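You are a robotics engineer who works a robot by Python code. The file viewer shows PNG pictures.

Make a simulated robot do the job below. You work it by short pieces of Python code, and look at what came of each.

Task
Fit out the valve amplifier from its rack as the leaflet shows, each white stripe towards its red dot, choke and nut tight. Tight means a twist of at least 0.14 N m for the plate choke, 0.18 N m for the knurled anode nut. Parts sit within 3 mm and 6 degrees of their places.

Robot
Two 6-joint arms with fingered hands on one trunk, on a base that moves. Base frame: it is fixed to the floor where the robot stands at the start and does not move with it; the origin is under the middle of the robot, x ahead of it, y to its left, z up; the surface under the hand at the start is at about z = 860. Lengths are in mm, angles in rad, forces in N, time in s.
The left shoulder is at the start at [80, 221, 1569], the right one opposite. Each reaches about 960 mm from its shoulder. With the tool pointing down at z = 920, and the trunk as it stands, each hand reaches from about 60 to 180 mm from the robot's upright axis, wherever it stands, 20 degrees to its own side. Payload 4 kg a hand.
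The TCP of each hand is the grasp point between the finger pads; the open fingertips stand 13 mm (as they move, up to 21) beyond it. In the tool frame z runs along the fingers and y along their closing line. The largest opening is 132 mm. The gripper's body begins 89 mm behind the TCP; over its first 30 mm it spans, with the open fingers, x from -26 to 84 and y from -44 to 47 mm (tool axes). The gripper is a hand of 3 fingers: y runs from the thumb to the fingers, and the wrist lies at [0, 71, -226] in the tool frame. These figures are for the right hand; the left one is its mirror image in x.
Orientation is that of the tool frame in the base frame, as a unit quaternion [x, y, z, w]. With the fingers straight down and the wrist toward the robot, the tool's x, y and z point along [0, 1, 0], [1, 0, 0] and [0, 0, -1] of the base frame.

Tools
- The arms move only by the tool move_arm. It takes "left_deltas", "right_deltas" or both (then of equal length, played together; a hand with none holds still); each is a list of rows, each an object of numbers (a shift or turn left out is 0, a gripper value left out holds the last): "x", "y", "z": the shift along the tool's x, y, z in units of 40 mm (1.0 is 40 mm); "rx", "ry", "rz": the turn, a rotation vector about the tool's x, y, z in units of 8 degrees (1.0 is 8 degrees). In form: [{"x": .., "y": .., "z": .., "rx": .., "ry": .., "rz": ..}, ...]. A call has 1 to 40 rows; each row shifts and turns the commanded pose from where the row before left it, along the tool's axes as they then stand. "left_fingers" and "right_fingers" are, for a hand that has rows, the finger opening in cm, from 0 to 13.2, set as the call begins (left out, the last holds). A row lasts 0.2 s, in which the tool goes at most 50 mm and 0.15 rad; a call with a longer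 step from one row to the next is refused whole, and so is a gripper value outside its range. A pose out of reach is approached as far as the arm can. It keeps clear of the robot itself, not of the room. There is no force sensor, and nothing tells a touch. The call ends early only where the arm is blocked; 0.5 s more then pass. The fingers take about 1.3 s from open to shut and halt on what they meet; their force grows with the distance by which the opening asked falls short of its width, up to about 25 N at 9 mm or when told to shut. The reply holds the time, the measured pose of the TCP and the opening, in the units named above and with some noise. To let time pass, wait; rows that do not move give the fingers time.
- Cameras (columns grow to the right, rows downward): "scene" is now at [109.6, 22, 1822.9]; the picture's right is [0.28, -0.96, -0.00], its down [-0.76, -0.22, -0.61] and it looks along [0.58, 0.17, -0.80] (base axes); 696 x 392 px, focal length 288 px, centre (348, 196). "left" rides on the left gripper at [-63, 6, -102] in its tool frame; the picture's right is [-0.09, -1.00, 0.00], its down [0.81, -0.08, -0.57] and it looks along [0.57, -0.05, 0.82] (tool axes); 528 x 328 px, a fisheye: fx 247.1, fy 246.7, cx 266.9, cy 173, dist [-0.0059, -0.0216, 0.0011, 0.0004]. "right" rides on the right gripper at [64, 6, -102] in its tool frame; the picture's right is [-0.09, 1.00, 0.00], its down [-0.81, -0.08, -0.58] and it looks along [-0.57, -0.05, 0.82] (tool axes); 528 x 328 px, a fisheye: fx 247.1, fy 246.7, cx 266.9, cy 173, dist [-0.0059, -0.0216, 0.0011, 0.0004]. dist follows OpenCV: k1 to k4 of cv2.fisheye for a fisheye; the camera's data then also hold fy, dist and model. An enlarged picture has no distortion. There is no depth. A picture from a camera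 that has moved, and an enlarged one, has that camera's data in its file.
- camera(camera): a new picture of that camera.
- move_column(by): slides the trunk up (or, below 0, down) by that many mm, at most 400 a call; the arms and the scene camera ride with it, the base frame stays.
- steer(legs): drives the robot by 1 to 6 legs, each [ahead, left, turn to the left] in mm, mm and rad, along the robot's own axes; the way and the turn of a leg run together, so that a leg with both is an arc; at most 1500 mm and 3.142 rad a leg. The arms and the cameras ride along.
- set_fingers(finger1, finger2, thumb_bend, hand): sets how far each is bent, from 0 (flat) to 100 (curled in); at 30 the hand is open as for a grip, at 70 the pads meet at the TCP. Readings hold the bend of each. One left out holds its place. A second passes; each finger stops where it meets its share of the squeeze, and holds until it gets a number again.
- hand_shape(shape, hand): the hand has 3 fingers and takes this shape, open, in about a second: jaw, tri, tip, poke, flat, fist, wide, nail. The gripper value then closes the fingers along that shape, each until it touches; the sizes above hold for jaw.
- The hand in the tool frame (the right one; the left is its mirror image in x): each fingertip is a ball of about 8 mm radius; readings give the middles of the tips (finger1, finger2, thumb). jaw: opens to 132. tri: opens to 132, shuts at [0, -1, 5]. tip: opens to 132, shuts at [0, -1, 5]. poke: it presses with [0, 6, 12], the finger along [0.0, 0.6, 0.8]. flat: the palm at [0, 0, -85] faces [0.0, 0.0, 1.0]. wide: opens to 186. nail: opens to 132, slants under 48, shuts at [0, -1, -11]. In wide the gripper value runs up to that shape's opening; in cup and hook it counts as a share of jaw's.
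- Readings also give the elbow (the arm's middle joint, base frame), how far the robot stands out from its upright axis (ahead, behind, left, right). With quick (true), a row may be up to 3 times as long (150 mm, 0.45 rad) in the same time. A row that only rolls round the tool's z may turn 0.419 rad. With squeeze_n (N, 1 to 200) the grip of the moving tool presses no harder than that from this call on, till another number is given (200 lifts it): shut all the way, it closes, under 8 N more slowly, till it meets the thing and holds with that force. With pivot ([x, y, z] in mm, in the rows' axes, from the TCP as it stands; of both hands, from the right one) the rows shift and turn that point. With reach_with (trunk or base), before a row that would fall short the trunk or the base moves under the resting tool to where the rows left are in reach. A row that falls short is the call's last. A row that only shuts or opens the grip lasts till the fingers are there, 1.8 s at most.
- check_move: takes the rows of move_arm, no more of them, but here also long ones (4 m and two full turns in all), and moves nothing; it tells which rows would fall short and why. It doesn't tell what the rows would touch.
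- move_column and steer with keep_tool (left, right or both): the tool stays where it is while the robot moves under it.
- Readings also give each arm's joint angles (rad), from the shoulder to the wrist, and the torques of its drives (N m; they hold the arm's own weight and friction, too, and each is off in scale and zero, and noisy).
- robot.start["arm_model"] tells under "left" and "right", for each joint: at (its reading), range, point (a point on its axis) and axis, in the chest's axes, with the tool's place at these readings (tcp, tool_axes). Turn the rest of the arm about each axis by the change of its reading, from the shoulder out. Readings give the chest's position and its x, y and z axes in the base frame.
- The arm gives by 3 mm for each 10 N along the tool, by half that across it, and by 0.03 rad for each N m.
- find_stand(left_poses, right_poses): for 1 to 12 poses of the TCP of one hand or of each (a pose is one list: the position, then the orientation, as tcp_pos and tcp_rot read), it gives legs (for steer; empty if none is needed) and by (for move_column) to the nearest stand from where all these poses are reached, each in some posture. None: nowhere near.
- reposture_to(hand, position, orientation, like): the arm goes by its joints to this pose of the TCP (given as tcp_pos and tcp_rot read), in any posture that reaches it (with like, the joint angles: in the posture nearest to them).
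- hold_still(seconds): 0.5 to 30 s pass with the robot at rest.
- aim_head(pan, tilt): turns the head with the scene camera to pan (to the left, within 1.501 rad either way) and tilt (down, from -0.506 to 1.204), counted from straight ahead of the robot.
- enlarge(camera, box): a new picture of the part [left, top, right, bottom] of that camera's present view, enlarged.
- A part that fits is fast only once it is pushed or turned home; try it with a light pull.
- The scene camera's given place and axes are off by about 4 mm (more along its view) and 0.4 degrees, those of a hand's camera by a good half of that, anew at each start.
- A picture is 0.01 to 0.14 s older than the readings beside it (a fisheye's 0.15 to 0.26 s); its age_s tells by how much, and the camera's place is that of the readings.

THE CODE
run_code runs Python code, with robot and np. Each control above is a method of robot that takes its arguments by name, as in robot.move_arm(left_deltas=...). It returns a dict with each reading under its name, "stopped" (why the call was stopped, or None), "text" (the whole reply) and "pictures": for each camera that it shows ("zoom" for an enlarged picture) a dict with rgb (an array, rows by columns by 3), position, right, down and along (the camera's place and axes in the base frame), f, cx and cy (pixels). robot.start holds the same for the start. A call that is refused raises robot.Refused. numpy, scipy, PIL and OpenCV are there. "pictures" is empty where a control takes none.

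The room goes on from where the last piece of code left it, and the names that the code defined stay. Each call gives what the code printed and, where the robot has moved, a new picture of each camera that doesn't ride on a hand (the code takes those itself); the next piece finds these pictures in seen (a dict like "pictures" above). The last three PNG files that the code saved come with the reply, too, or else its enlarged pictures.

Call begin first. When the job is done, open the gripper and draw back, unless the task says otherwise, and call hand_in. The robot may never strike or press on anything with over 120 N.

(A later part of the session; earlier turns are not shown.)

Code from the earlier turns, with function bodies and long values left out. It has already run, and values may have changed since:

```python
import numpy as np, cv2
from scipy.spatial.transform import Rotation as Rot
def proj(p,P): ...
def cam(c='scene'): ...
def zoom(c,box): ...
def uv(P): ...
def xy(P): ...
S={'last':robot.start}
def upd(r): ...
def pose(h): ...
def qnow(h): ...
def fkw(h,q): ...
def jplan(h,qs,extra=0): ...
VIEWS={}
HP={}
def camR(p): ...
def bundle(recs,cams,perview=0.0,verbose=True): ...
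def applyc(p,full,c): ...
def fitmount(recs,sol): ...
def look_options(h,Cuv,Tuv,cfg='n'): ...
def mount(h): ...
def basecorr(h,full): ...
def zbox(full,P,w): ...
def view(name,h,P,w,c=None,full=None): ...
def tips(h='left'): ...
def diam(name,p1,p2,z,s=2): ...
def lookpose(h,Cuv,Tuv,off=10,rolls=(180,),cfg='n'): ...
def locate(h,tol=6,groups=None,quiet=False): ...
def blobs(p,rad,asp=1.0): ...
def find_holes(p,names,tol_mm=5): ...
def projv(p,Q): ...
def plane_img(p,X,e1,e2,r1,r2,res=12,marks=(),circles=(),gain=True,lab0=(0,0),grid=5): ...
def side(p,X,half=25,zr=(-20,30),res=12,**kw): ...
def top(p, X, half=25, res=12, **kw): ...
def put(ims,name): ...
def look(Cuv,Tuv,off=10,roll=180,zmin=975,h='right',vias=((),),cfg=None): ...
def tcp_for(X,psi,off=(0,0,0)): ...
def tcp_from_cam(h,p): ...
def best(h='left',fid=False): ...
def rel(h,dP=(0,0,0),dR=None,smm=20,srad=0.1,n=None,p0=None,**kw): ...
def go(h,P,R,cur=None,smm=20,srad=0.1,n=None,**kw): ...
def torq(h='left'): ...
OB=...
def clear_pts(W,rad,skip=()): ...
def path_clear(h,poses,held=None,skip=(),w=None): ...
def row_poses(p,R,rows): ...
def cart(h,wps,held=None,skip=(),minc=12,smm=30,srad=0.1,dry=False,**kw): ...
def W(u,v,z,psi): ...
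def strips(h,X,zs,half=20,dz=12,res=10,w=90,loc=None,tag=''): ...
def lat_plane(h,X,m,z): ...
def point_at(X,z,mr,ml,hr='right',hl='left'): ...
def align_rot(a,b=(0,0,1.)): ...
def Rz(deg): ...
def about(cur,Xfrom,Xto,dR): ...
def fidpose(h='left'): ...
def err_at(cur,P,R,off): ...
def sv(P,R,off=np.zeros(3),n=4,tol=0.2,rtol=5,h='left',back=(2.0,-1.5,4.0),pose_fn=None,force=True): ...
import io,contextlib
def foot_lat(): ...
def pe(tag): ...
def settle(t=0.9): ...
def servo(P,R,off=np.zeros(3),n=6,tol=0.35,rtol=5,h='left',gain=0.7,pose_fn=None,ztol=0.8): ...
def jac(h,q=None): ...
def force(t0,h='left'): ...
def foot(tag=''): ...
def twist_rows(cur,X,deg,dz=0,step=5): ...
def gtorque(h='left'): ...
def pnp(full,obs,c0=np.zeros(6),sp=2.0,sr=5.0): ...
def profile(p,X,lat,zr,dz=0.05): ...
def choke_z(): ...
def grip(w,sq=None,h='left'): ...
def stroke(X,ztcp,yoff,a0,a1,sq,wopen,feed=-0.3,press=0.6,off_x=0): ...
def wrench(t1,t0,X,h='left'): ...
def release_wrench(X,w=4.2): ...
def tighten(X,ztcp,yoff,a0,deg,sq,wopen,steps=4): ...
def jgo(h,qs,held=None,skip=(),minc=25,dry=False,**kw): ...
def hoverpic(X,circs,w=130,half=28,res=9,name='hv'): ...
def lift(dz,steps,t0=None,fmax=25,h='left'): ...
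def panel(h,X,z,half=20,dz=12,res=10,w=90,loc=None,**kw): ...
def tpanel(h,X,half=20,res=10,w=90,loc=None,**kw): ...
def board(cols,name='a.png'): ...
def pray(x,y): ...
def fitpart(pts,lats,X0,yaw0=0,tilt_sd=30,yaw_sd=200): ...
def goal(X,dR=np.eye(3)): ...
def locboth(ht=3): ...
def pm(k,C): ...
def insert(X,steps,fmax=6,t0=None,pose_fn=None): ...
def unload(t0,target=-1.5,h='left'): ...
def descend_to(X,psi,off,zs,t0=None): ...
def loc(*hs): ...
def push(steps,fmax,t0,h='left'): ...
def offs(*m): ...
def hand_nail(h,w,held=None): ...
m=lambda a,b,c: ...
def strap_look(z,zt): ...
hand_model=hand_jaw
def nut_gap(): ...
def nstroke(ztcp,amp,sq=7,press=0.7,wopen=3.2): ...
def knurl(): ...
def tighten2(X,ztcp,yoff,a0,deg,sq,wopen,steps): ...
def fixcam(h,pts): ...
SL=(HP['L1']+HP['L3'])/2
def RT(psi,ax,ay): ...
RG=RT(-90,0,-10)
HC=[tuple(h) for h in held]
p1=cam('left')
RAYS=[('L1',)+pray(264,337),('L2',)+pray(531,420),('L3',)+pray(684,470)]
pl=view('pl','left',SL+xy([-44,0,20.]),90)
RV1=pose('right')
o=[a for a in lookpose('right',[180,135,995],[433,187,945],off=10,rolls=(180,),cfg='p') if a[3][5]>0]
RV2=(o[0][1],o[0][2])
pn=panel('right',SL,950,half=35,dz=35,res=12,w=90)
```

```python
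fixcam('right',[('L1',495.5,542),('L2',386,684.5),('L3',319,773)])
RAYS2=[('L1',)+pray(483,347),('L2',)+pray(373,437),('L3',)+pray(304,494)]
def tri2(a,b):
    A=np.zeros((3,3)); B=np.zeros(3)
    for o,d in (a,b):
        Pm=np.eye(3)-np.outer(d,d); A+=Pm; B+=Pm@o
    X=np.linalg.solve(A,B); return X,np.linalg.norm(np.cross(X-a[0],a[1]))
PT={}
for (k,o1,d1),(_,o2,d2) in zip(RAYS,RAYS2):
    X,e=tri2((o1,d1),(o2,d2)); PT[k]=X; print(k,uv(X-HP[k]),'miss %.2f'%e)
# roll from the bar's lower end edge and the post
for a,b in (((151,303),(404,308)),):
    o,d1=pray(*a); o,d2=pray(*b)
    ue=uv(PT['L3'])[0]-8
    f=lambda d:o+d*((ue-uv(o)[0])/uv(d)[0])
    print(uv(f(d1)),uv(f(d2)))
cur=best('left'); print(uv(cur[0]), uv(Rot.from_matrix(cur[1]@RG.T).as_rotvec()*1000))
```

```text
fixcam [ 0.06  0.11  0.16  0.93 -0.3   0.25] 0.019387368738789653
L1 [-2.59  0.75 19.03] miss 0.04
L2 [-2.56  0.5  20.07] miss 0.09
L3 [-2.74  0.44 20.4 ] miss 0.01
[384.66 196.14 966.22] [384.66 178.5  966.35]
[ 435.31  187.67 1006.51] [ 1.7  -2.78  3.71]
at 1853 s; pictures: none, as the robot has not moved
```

```python
def avgpose(h='left',n=4):
    Ps=[];Rs=[]
    for i in range(n):
        upd(robot.hold_still(seconds=0.5)) if i else None
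        p,R=best(h); Ps.append(p); Rs.append(R)
    return np.mean(Ps,0),Rot.from_matrix(Rs).mean().as_matrix()
cur=avgpose()
C0=(PT['L1']+PT['L3'])/2; CG=(HP['L1']+HP['L3'])/2
a=PT['L1']-PT['L3']; a/=np.linalg.norm(a); b=HP['L1']-HP['L3']; b/=np.linalg.norm(b)
dR=Rot.from_rotvec(np.cross(a,b)).as_matrix(); print('dR',uv(np.cross(a,b))*1000)
OFF=cur[1].T@(C0-cur[0]); RF=dR@cur[1]; print(OFF)
PF=CG-RF@OFF; print(uv(PF))
go('left',PF+[0,0,5],RF,cur,smm=3); settle(0.9)
cur=avgpose(); print(uv(cur[0]+cur[1]@OFF-CG),uv(Rot.from_matrix(cur[1]@RF.T).as_rotvec()*1000))
loc('right'); print(S['n_right'],S['loc_right'][1])
pn=panel('right',SL,940,half=28,dz=26,res=15,w=88)
board([[pn]])
```

```text
dR [ -0.02 -18.09  -4.15]
[ 5.05  0.24 55.17]
[436.85 186.92 986.8 ]
[-0.08  0.43  5.69] [-1.2  -1.46 -5.31]
3 [ 1.26 -0.57  3.14 -2.96  1.2   4.12]
at 1858 s; pictures: scene, a.png
```

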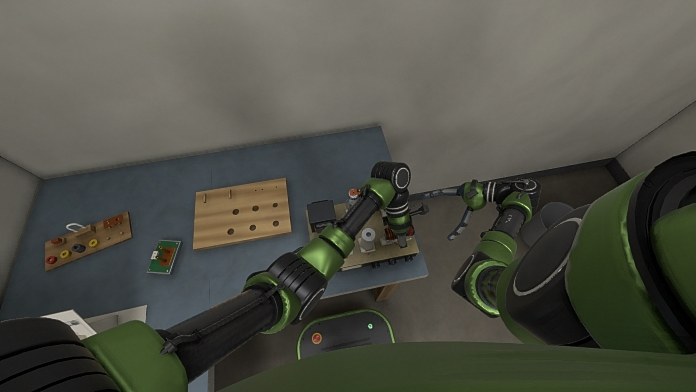

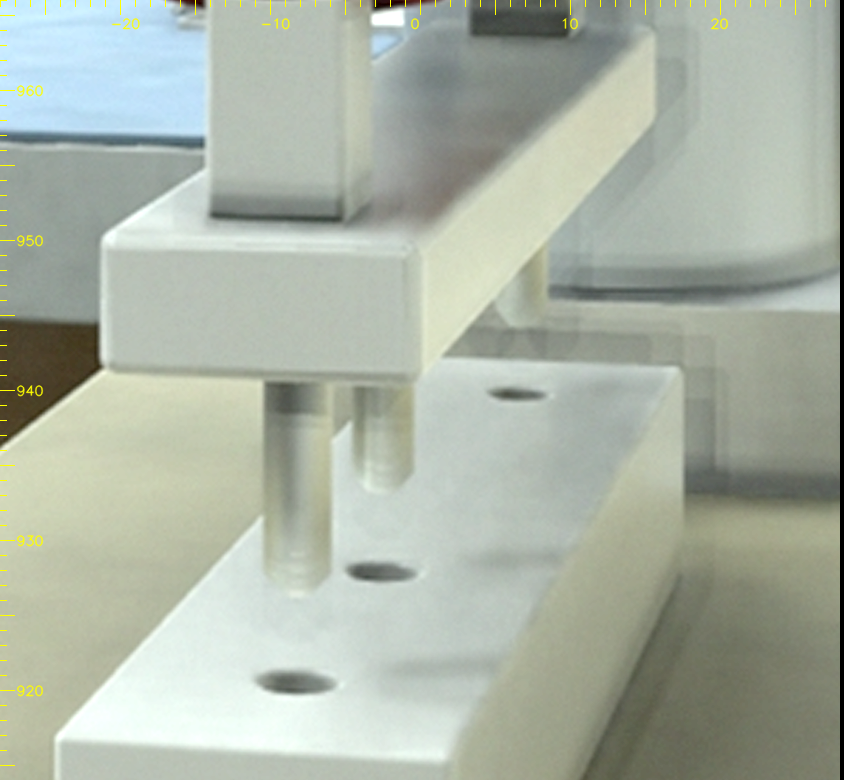

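```python
fixcam('right',[('L1',517,394),('L2',382,572),('L3',296,682)])
RAYS2=[('L1',)+pray(522,326),('L2',)+pray(384,491),('L3',)+pray(298,593)]
cart('right',[RV1],minc=25); settle(0.9)
loc('right'); print(S['n_right'],S['loc_right'][1])
pn=panel('right',SL,938,half=48,dz=26,res=11,w=110)
board([[pn]])
```

```text
fixcam [ 0.24  0.14  0.17  0.74 -0.24  0.3 ] 0.050779387287764044
rows 10 clear (70.92921559939927, 'chassis', 3) margin 0.29 q [ 1.47 -0.5   0.    1.97 -2.1   1.41 -0.67]
2 [-0.47 -1.32  4.58 -4.68 -1.35  8.19]
at 1862 s; pictures: scene, a.png
```

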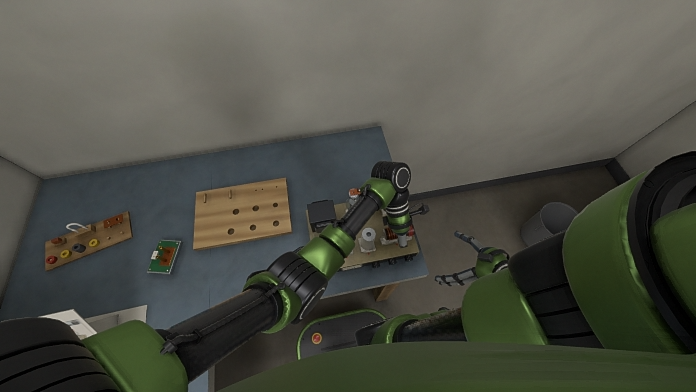

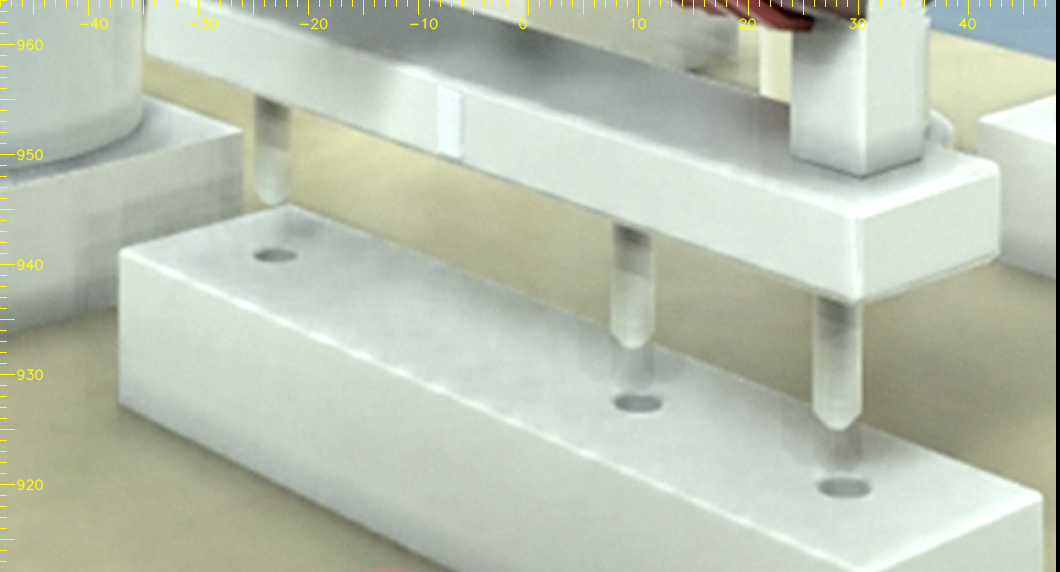

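```python
fixcam('right',[('L1',275,255),('L2',638,403),('L3',845,487)])
RAYS=[('L1',)+pray(272,205),('L2',)+pray(633,347),('L3',)+pray(837,428)]
for (k,o1,d1),(_,o2,d2) in zip(RAYS,RAYS2):
    X,e=tri2((o1,d1),(o2,d2)); PT[k]=X; print(k,uv(X-HP[k]),'miss %.2f'%e)
E=np.mean([PT[k]-HP[k] for k in PT],0); print(uv(E))
rel('left',(-E[0],-E[1],-(E[2]-1.6)),smm=1.2); settle(0.9)
cur=avgpose(n=3); print(uv(cur[0]+cur[1]@OFF-CG),uv(Rot.from_matrix(cur[1]@RF.T).as_rotvec()*1000))
def lookL(z=936,half=48,dz=24,res=11):
    full,c,obs=S['loc_right']; f2=cam('right')
    # the right hand stands still: keep the camera's fitted place
    p=zoom('right',zbox(applyc(full,full,c),np.array([SL[0],SL[1],z]),110))
    q=applyc(p,f2,np.zeros(6)); 
    # carry the zoom's axes over from the new reading to the fitted camera
    Rn=camR(f2); ref=applyc(full,full,c); Rf=camR(ref); G=Rf@Rn.T
    for k in ('right','down','along'): q[k]=G@np.array(q[k])
    q['position']=np.array(ref['position']); q['cam']='right'; Y=np.array([SL[0],SL[1],z])
    with contextlib.redirect_stdout(io.StringIO()): im=side(q,Y,half=half,zr=(-dz,dz),res=res)
    return dict(im=im,o=q['position'],X=Y,e1=S['e1'],e2=np.array([0,0,1.]),a0=-half,b1=dz,res=res)
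board([[lookL()]])
```

```text
fixcam [ 0.08  0.32  0.22  0.74  0.73 -1.41] 0.027551956010275137
L1 [ 0.75 -0.21  4.94] miss 0.12
L2 [ 0.71 -0.03  4.82] miss 0.12
L3 [0.76 0.13 4.73] miss 0.12
[ 0.74 -0.04  4.83]
[-0.38  0.62  1.85] [-1.15 -1.32 -5.41]
at 1865 s; pictures: scene, a.png
```

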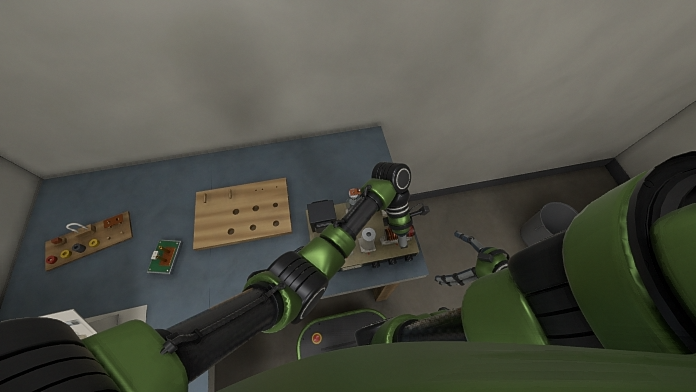

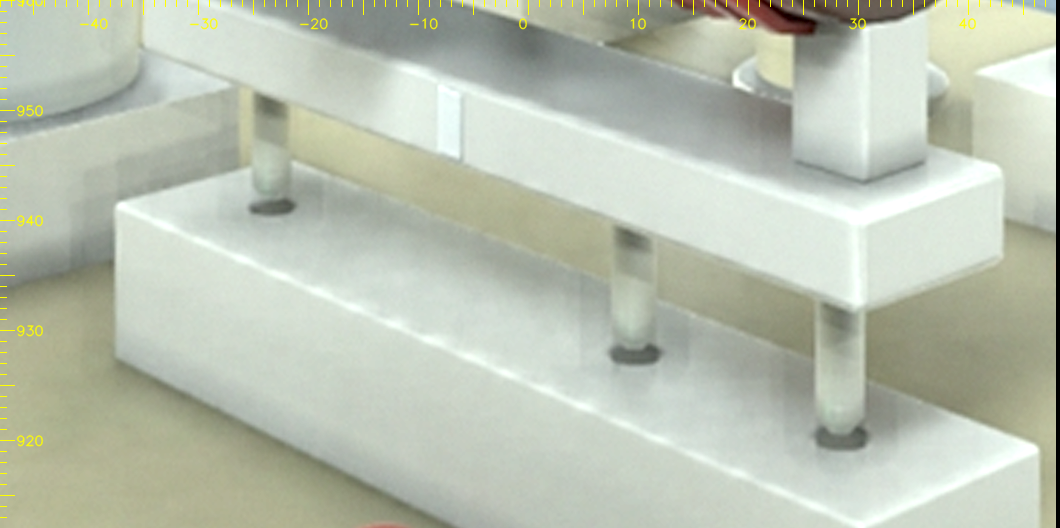

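```python
t0=np.mean([torq() for _ in range(1)],0)
def pushL(steps,fmax):
    for d in steps:
        rel('left',(0,0,-d),smm=0.8); settle(0.7); F=force(t0); cur=best('left'); print('down',d,'tip',uv(cur[0]+cur[1]@OFF-CG),'F',np.round(F,1),tips()[:,1:].ravel())
        if F[2]<-fmax: break
pushL([1.2,1.2,1.2,1.2],7)
board([[lookL()]])
```

```text
down 1.2 tip [-0.54  0.99  0.05] F [-0.2 -0.1  0.8] [ 26.1   3.5  26.5   5.1 -25.7   2.8]
down 1.2 tip [-0.96 -1.26  0.07] F [ 0.  -0.5  0.8] [ 26.1   3.5  26.5   5.1 -25.7   2.8]
down 1.2 tip [-0.71 -0.16 -2.57] F [-0.4 -0.7 -0.6] [ 26.1   3.5  26.5   5.1 -25.7   2.8]
down 1.2 tip [-1.01 -0.3  -2.76] F [-0.3 -0.2  0.2] [ 26.1   3.5  26.5   5.1 -25.7   2.8]
at 1870 s; pictures: scene, a.png
```

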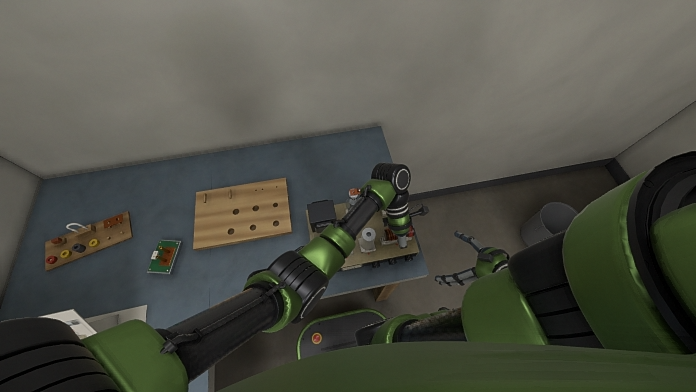

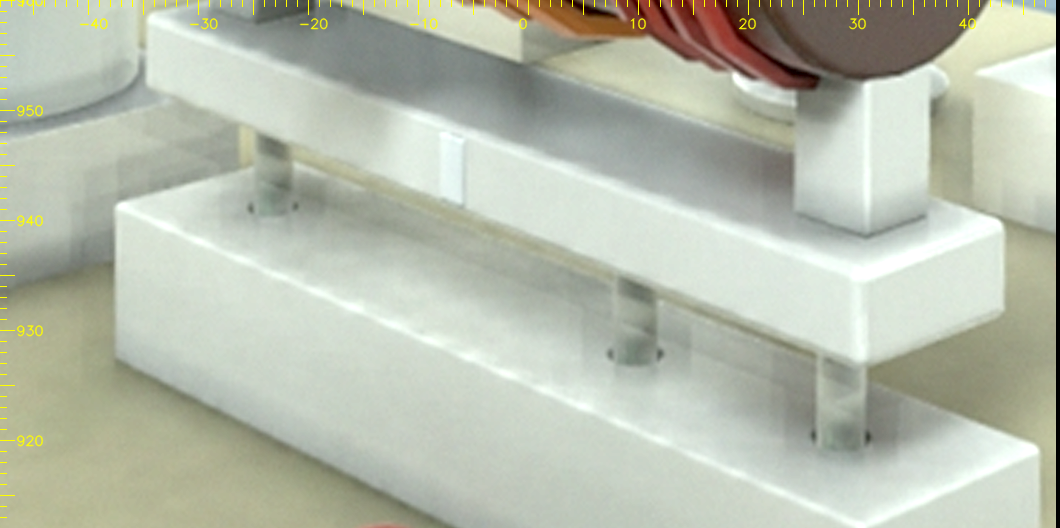

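```python
pushL([1.5]*7,15)
board([[lookL()]])
```

```text
down 1.5 tip [-0.51  0.14 -4.11] F [ 0.   0.  -0.2] [ 26.1   3.5  26.5   5.1 -25.7   2.8]
down 1.5 tip [ 0.24 -0.22 -4.57] F [-0.1 -0.7  1.2] [ 26.1   3.5  26.5   5.1 -25.7   2.8]
down 1.5 tip [-0.55 -0.52 -7.32] F [ 0.2 -0.7  1. ] [ 26.1   3.5  26.5   5.1 -25.7   2.8]
down 1.5 tip [-0.3   0.68 -8.1 ] F [ 0.  -0.9  0.4] [ 26.1   3.5  26.5   5.1 -25.7   2.8]
down 1.5 tip [ -1.65  -0.25 -10.19] F [-0.9 -0.6  0.5] [ 26.1   3.5  26.5   5.1 -25.7   2.8]
down 1.5 tip [ -1.12  -0.2  -10.64] F [-0.5 -1.  -0. ] [ 26.1   3.5  26.5   5.1 -25.7   2.8]
down 1.5 tip [ -1.12  -0.31 -12.36] F [-0.2  0.5 -0.8] [ 26.1   3.5  26.5   5.1 -25.7   2.8]
at 1879 s; pictures: scene, a.png
```

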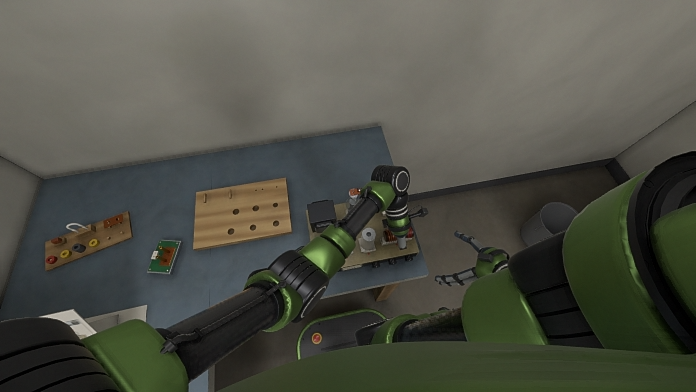

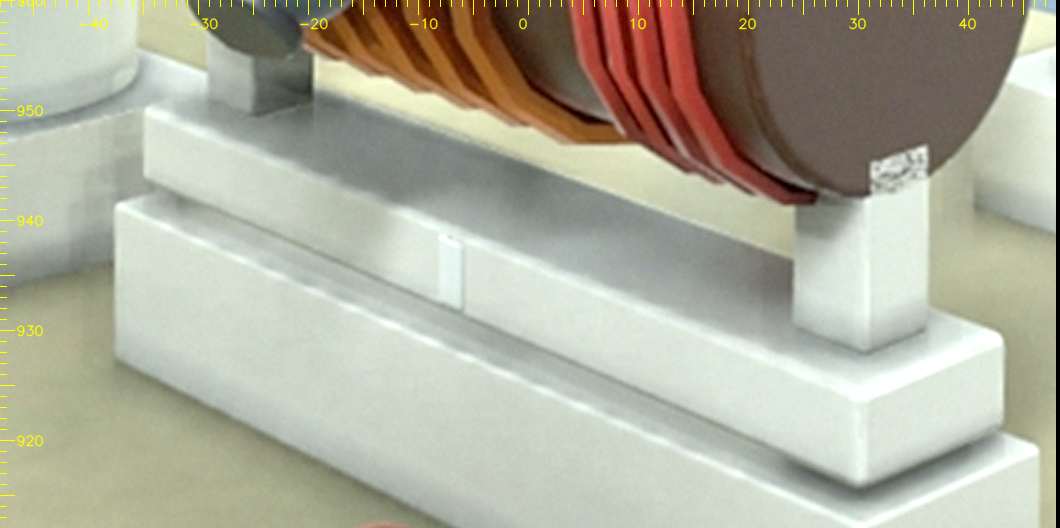

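```python
pushL([1.2]*9,15)
board([[lookL()]])
```

```text
down 1.2 tip [ -0.29   0.51 -13.79] F [-1.4 -0.  -1.8] [ 26.1   3.5  26.5   5.1 -25.7   2.8]
down 1.2 tip [ -0.4    0.49 -13.89] F [-2.  -0.4 -3. ] [ 26.1   3.5  26.5   5.1 -25.7   2.8]
down 1.2 tip [ -0.25   0.45 -13.75] F [-3.1 -0.6 -5.1] [ 26.1   3.5  26.5   5.1 -25.7   2.8]
down 1.2 tip [ -0.26   0.43 -13.87] F [-3.2 -1.2 -7.7] [ 26.1   3.5  26.5   5.1 -25.7   2.8]
down 1.2 tip [ -0.23  -0.06 -13.74] F [-3.2 -0.9 -8.4] [ 26.1   3.5  26.5   5.1 -25.7   2.8]
down 1.2 tip [ -0.35  -0.13 -14.02] F [ -4.5  -1.5 -14.2] [ 26.1   3.5  26.5   5.1 -25.7   2.8]
down 1.2 tip [ -1.07  -0.44 -13.88] F [ -4.3   0.3 -16.3] [ 26.1   3.5  26.5   5.1 -25.7   2.8]
at 1889 s; pictures: scene, a.png
```

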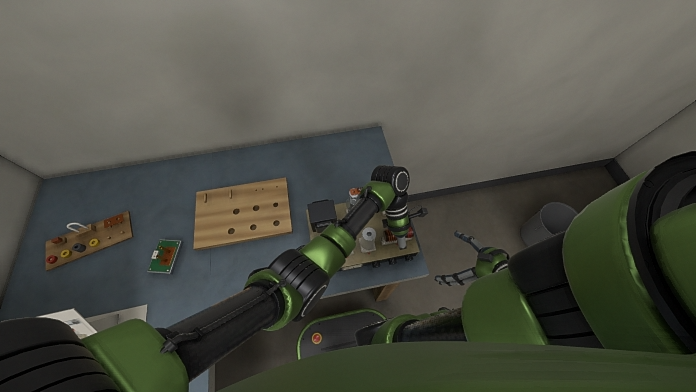

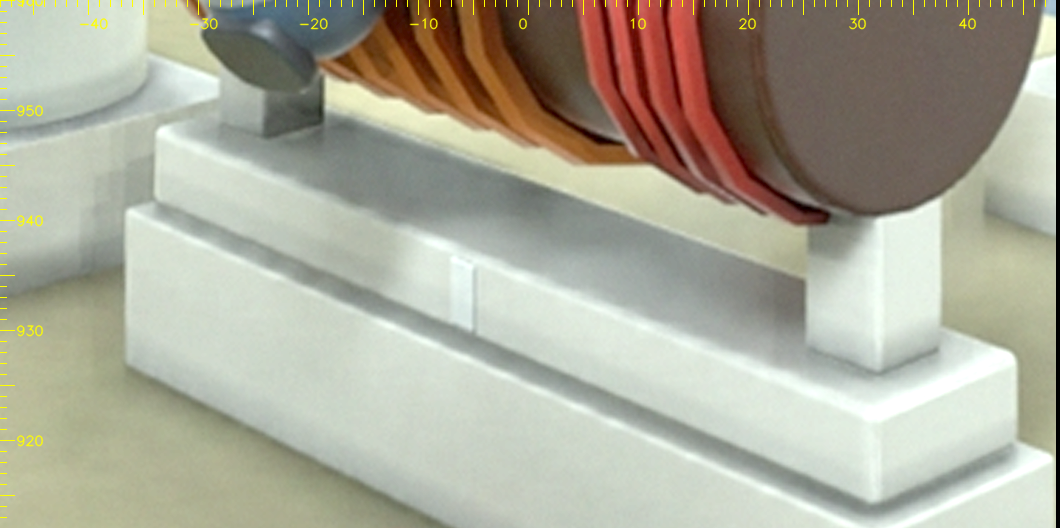

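```python
unload(t0)
pa=lookL(half=48,dz=16)
for d in (1.0,1.0,1.0):
    rel('left',(0,0,d),smm=0.8); settle(0.7); F=force(t0); cur=best('left'); print('up',d,'tip',uv(cur[0]+cur[1]@OFF-CG),'F',np.round(F,1))
    if F[2]>4: break
pb=lookL(half=48,dz=16)
board([[pa,pb]])
```

```text
unloaded [-1.7  1.6 -0.4]
up 1.0 tip [ -1.3    0.29 -13.37] F [-3.3  0.6  0.9]
up 1.0 tip [ -1.22   0.18 -13.13] F [-2.3  0.1  4.2]
at 1895 s; pictures: scene, a.png
```

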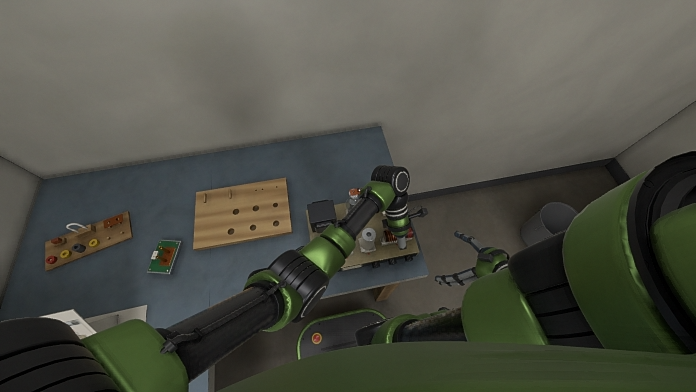

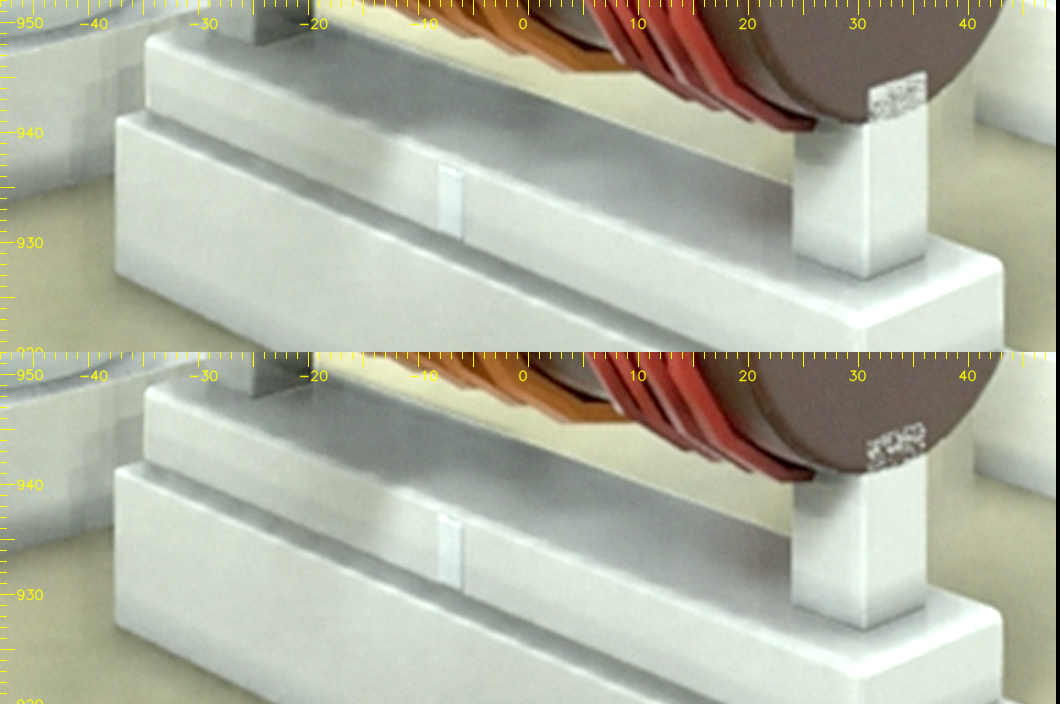

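```python
pushL([2,2,2,1.5,1.5,1.2,1.2,1.2],18.5)
unload(t0)
for C in ([200,215,945],[200,260,945],[215,300,950]):
    o=[a for a in lookpose('right',C,[433,187,935],off=10,rolls=(180,),cfg='p') if a[3][5]>0]
    print(C,[(np.round(uv(a[1])),np.round(a[3],2),a[4]) for a in o])
    if o:
        try: cart('right',[(o[0][1],o[0][2])],dry=True)
        except Exception as e: print(e)
```

```text
down 2 tip [ -1.27   0.14 -13.41] F [-2.6 -0.6  1.1] [ 26.1   3.5  26.5   5.1 -25.7   2.8]
down 2 tip [ -1.41  -0.45 -13.41] F [-3.1 -0.3 -1.8] [ 26.1   3.5  26.5   5.1 -25.7   2.8]
down 2 tip [ -1.04  -0.27 -13.99] F [-4.4 -0.9 -8.4] [ 26.1   3.5  26.5   4.2 -25.7   2.8]
down 1.5 tip [ -1.05  -0.29 -14.12] F [-2.6 -1.7 -9.6] [ 26.1   3.5  26.5   4.2 -25.7   2.8]
down 1.5 tip [ -0.73  -0.76 -14.42] F [ -4.2  -2.5 -11.7] [ 26.1   3.5  26.5   4.2 -25.7   2.8]
down 1.2 tip [ -0.89  -0.78 -14.45] F [ -3.4  -2.5 -12.7] [ 26.1   3.5  26.5   4.2 -25.7   2.8]
down 1.2 tip [ -1.    -0.8  -14.65] F [ -5.5  -2.3 -15.5] [ 26.1   3.5  26.5   4.2 -25.7   2.8]
down 1.2 tip [ -1.03   0.23 -14.95] F [ -5.1  -1.2 -17.3] [ 26.1   3.5  26.5   4.2 -24.9   3.5]
unloaded [ 0.7 -1.7 -2.2]
[200, 215, 945] [(array([320., 202., 955.]), array([ 1.04,  0.03,  0.  ,  1.17, -1.92,  1.62, -0.8 ]), np.float64(0.3842476836671791))]
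rows 7 clear (27.319341335027417, 'chassis', 6) margin 0.38 q [ 1.04  0.03  0.    1.17 -1.92  1.62 -0.8 ]
[200, 260, 945] [(array([316., 226., 955.]), array([ 1.18, -0.08,  0.  ,  1.29, -1.9 ,  1.58, -0.77]), np.float64(0.4270711711599535))]
rows 6 clear (33.82958540549895, 'chassis', 5) margin 0.43 q [ 1.18 -0.08  0.    1.29 -1.9   1.58 -0.77]
[215, 300, 950] [(array([323., 246., 957.]), array([ 1.29, -0.22,  0.  ,  1.44, -1.89,  1.52, -0.75]), np.float64(0.48512024348781857))]
rows 4 clear (43.792113360353866, 'chassis', 3) margin 0.42 q [ 1.29 -0.22  0.    1.44 -1.89  1.52 -0.75]
at 1909 s; pictures: scene
```

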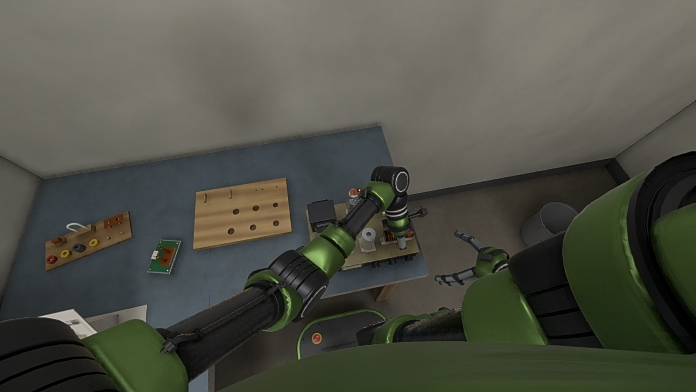

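```python
o=[a for a in lookpose('right',[190,290,940],[433,187,935],off=10,rolls=(180,),cfg='p') if a[3][5]>0]
cart('right',[(o[0][1],o[0][2])],minc=30); settle(0.9)
full=cam('right'); c=basecorr('right',full); S['loc_right']=(full,c,{})
print(uv(applyc(full,full,c)['position']))
pn=panel('right',SL,945,half=48,dz=32,res=11,w=110)
board([[pn]])
```

```text
rows 5 clear (49.86664407540088, 'chassis', 4) margin 0.41 q [ 1.29 -0.1   0.    1.29 -1.89  1.6  -0.78]
[196.61 289.04 939.88]
at 1911 s; pictures: scene, a.png
```

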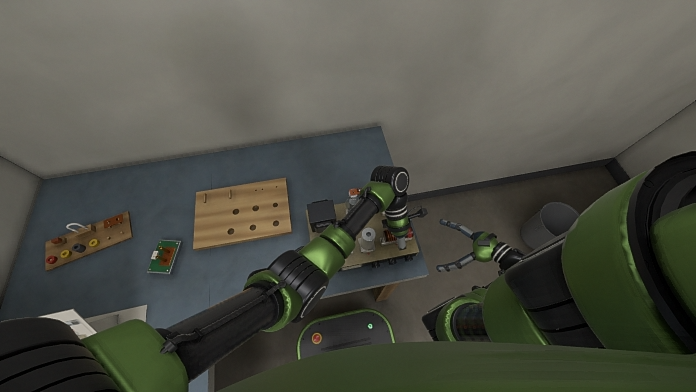

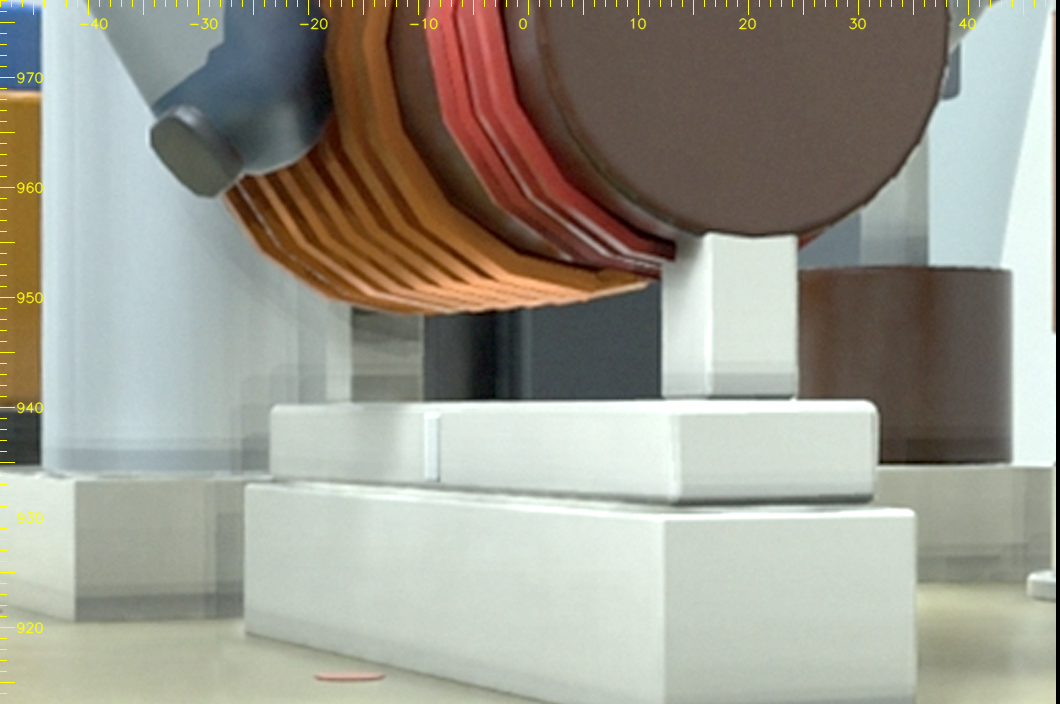

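```python
grip(6.0); settle(0.8); print(tips()[:,1],force(t0))
p,R=pose('left'); print(uv(p))
rel('left',(0,0,20),smm=5); settle(0.5); print(force(t0))
rel('left',(0,0,27),smm=7); settle(0.5); print(uv(pose('left')[0]),qnow('left'))
OB['COIL']=('b',387,480,165,209,993)
full=cam('right'); c=basecorr('right',full); S['loc_right']=(full,c,{})
pn=panel('right',SL,970,half=55,dz=55,res=8,w=130)
board([[pn]])
```

```text
[ 37.7  38.  -39. ] [ 0.87 -0.51 -1.24]
[436.06 187.06 970.  ]
[ 0.05 -0.88 -0.91]
[ 435.63  186.94 1017.2 ] [-0.86  0.44  0.    1.18  0.65 -1.96  0.94]
at 1917 s; pictures: scene, a.png
```

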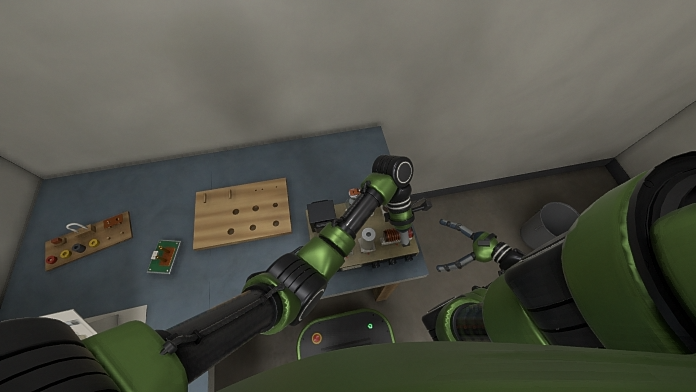

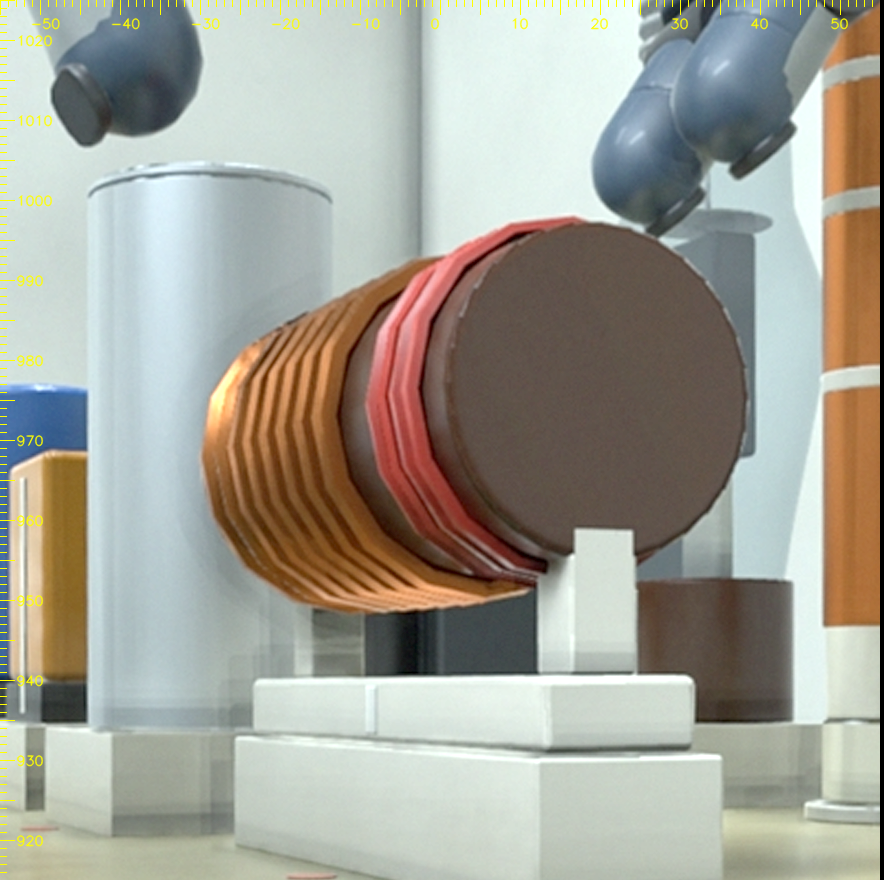

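```python
OB['COIL']=('b',387,480,167,207,992)
v3=[[-0.87,0.36,0,1.36,0.66,-1.98,0.98],[-0.92,0.1,0,1.78,0.7,-1.98,1.1],[-0.8,-0.25,0,2.25,0.7,-1.95,1.2]]
for q in v3:
    p,R=fkw('left',np.array(q,float)); print(np.round(uv(p)),np.round(uv(R[:,2]),2),np.round(uv(R[:,1]),2))
rows,lo,vm=jplan('left',v3); ps=row_poses(*pose('left'),rows); M=hand_model('left',61)
for i,(p,R) in enumerate(ps):
    A=p+M[:,:3]@R.T; print(i,np.round(uv(p)),clear_pts(A,M[:,3],()))
```

```text
[ 442.  205. 1036.] [-0.19 -0.04 -0.98] [-0.   -1.    0.04]
[ 485.  272. 1060.] [-0.26 -0.09 -0.96] [ 0.04 -1.    0.09]
[ 597.  305. 1099.] [-0.29 -0.21 -0.93] [ 0.26 -0.96  0.13]
0 [ 438.  194. 1025.] (16.04326678999988, 'COIL')
1 [ 442.  201. 1034.] (22.16902593812825, 'COIL')
2 [ 454.  223. 1039.] (27.292720874641873, 'COIL')
3 [ 469.  246. 1048.] (28.9407538049526, 'CAN')
4 [ 485.  269. 1059.] (34.1497092384906, 'CAN')
5 [ 514.  274. 1064.] (32.95494328913135, 'CAN')
6 [ 543.  281. 1072.] (48.47463764302373, 'CAN')
7 [ 571.  291. 1084.] (68.59427037146989, 'CAN')
8 [ 598.  302. 1098.] (96.97954768710271, 'CAN')
at 1917 s; pictures: none, as the robot has not moved
```

```python
jgo('left',v3,minc=12); settle(0.5)
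v4=[[-0.1,-0.35,0,2.3,0.4,-1.85,1.2]]
p,R=fkw('left',np.array(v4[0],float)); print(uv(p))
jgo('left',v4,minc=40); settle(0.5)
cart('right',[RV1],minc=30); settle(0.9)
full=cam('right'); c=basecorr('right',full); S['loc_right']=(full,c,{})
pn=panel('right',xy([490,130,0.]),1010,half=170,dz=125,res=3.5,w=260)
board([[pn]])
z=zoom('scene',[295,170,435,290]); put([z['rgb']],'b.png')
```

```text
jgo rows 9 clear (15.632679337082045, 'COIL', 0)
[ 840.91  177.4  1083.23]
jgo rows 8 clear (61.433898404594245, 'BLUE', 4)
rows 5 clear (56.181171109577505, 'chassis', 0) margin 0.41 q [ 1.46 -0.49  0.    1.96 -2.1   1.41 -0.66]
at 1925 s; pictures: scene, a.png, b.png
```

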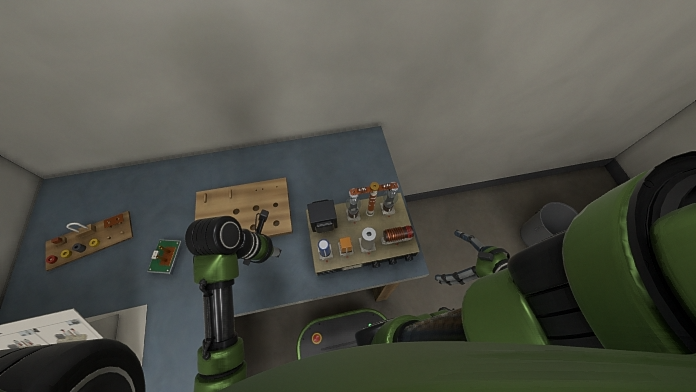

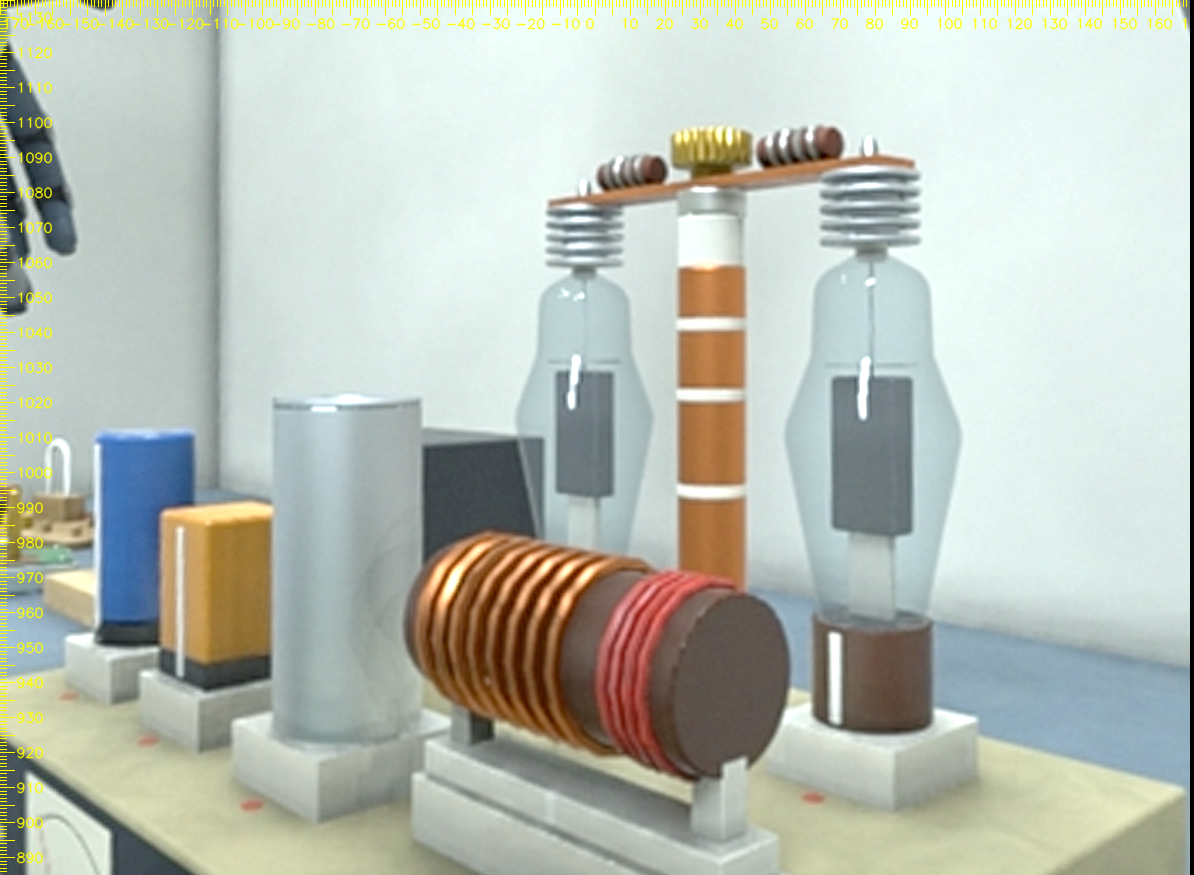

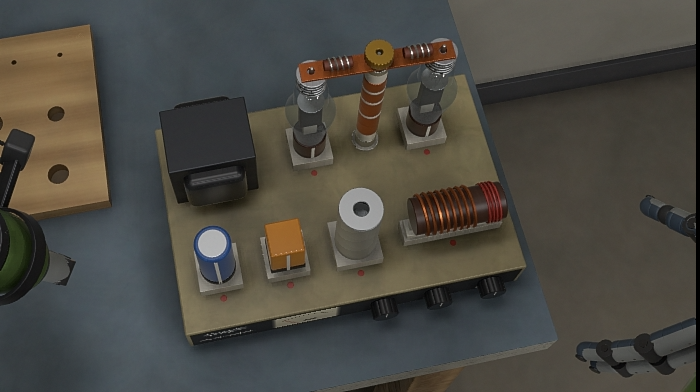

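```python
upd(robot.aim_head(pan=1.0,tilt=0.75)); settle(0.6)
p=cam('scene'); 
pts=[proj(p,xy([u,v,z])) for u in (1222,1660) for v in (225,435) for z in (870,1210)]
print(np.round(pts))
```

```text
[[333. 288.]
 [328. 228.]
 [280. 318.]
 [259. 261.]
 [285. 215.]
 [272. 155.]
 [241. 234.]
 [216. 173.]]
at 1927 s; pictures: scene
```

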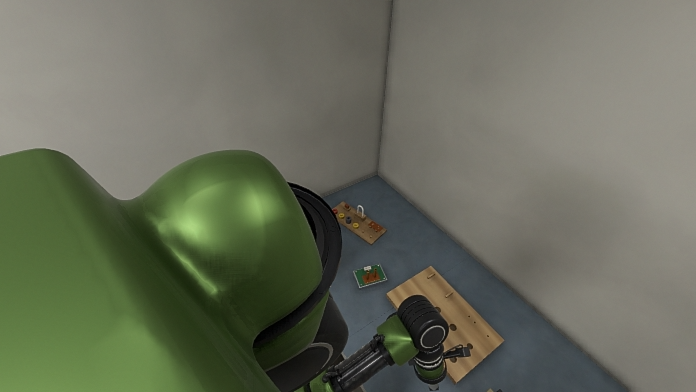

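```python
upd(robot.aim_head(pan=-0.2,tilt=1.1))
import os
print(os.listdir('.'))
print(list(VIEWS.keys()))
for k,v in list(globals().items()):
    if isinstance(v,dict) and 'rgb' in v: print(k,v['rgb'].shape,np.round(uv(np.array(v['position']))),np.round(uv(np.array(v['along'])),2))
    elif isinstance(v,np.ndarray) and v.ndim==3 and v.shape[0]>100: print(k,v.shape)
```

```text
['now.json', '.link', '.new', 'a.png', '.mark', 'c.png', '.shown', 'z.png', 'printed.txt', 'pics', 'b.png']
['r1', 'r1z', 's1', 's1c', 'c0', 'r2', 'r3', 'f1', 'f2', 'k1', 'k2', 'k3', 'k4', 's', 'e', 'o', 'right972', 'right1020', 'right1125', 'left975', 'left1020', 'left1130', 'right932', 'right1095', 'left945', 'left1100', 'right930', 'right1090', 'cz', 'h', 'vAside', 'vBside', 'smallside', 'blueside', 'relayside', 'hv', 'right945', 'left1105', 'pn', 'c2a', 'ng', 'kn', 'z', 'pl']
p (392, 696, 3) [ 727.  474. 1852.] [ 0.62 -0.39 -0.68]
p1 (328, 528, 3) [ 390.  181. 1119.] [ 0.42  0.06 -0.9 ]
p2 (328, 528, 3) [ 228.  372. 1036.] [ 0.72 -0.67 -0.19]
p3 (392, 696, 3) [  82.  -74. 1832.] [ 0.39 -0.58 -0.72]
p4 (392, 696, 3) [  90.   12. 1804.] [ 0.34  0.11 -0.93]
z (392, 696, 3) [ 644.  457. 1826.] [-0.09 -0.44 -0.89]
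pl (528, 528, 3) [ 393.  182. 1118.] [ 0.42  0.06 -0.9 ]
z1 (392, 696, 3) [ 636.  544. 1813.] [ 0.05 -0.49 -0.87]
z2 (392, 696, 3) [ 636.  544. 1813.] [ 0.05 -0.49 -0.87]
im (528, 528, 3)
full (328, 528, 3) [ 229.  372. 1037.] [ 0.73 -0.66 -0.19]
i1 (600, 600, 3)
i2 (525, 525, 3)
i3 (560, 560, 3)
p0 (328, 528, 3) [ 883. -104. 1035.] [-0.42 -0.05 -0.9 ]
pz (528, 528, 3) [ 231.  369. 1035.] [ 0.72 -0.66 -0.19]
at 1929 s; pictures: scene
```

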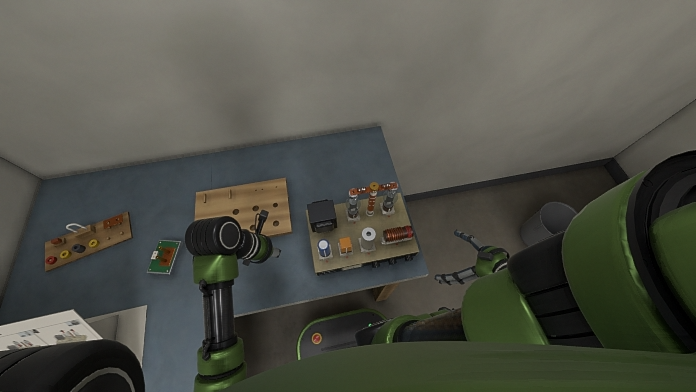

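```python
q0=qnow('left'); print(q0)
cands=[]
for C in ([1000,480,1250],[1050,520,1250],[1000,420,1300],[1100,600,1250],[1150,650,1250],[1200,700,1200]):
    for r,P,R,q,m in lookpose('left',C,[1440,330,1040],off=10,rolls=(0,90,180,270)):
        if m>0.1 and q[5]<0: cands.append((np.abs(q-q0).max(),C,r,P,R,q,m))
cands.sort(key=lambda a:a[0])
for a in cands[:10]: print(round(a[0],2),a[1],a[2],np.round(uv(a[3])),np.round(a[5],2),round(a[6],2))
z=zoom('scene',[0,285,160,392]); put([z['rgb']],'b.png')
```

```text
[-0.09 -0.35  0.    2.29  0.4  -1.85  1.19]
2.9 [1000, 480, 1250] 270 [1100.  431. 1203.] [-0.19 -0.9   0.    2.29 -1.84 -1.76 -1.71] 0.25
3.23 [1000, 420, 1300] 270 [1100.  386. 1242.] [-0.03 -0.69  0.    2.41 -1.78 -1.65 -2.04] 0.16
at 1929 s; pictures: b.png
```

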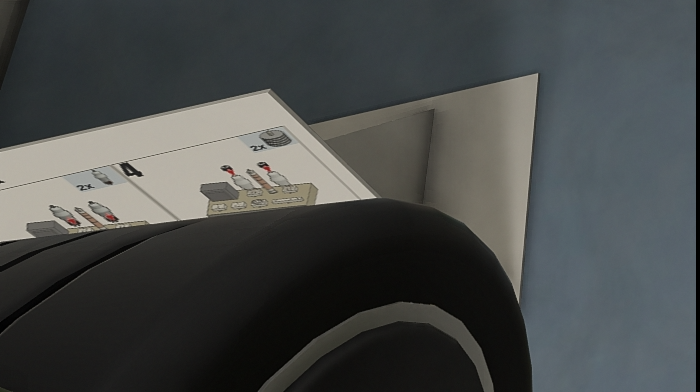

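```python
o=[a for a in lookpose('right',[215,330,933],[450,187,933],off=10,rolls=(180,),cfg='p') if a[3][5]>0]
print(np.round(uv(o[0][1])),o[0][3])
cart('right',[(o[0][1],o[0][2])],minc=30); settle(1.0)
full=cam('right'); c=basecorr('right',full); S['loc_right']=(full,c,{})
print(uv(applyc(full,full,c)['position']))
pn=panel('right',SL,934,half=44,dz=12,res=13,w=88)
pn2=panel('right',xy([580,187,0.]),934,half=44,dz=12,res=13,w=88)
board([[pn,pn2]])
```

```text
[319. 269. 948.] [ 1.42 -0.21  0.    1.36 -1.88  1.59 -0.8 ]
rows 5 clear (59.71807154851052, 'bench', 4) margin 0.41 q [ 1.42 -0.21  0.    1.36 -1.88  1.59 -0.8 ]
[219.48 330.11 932.95]
at 1932 s; pictures: scene, a.png
```

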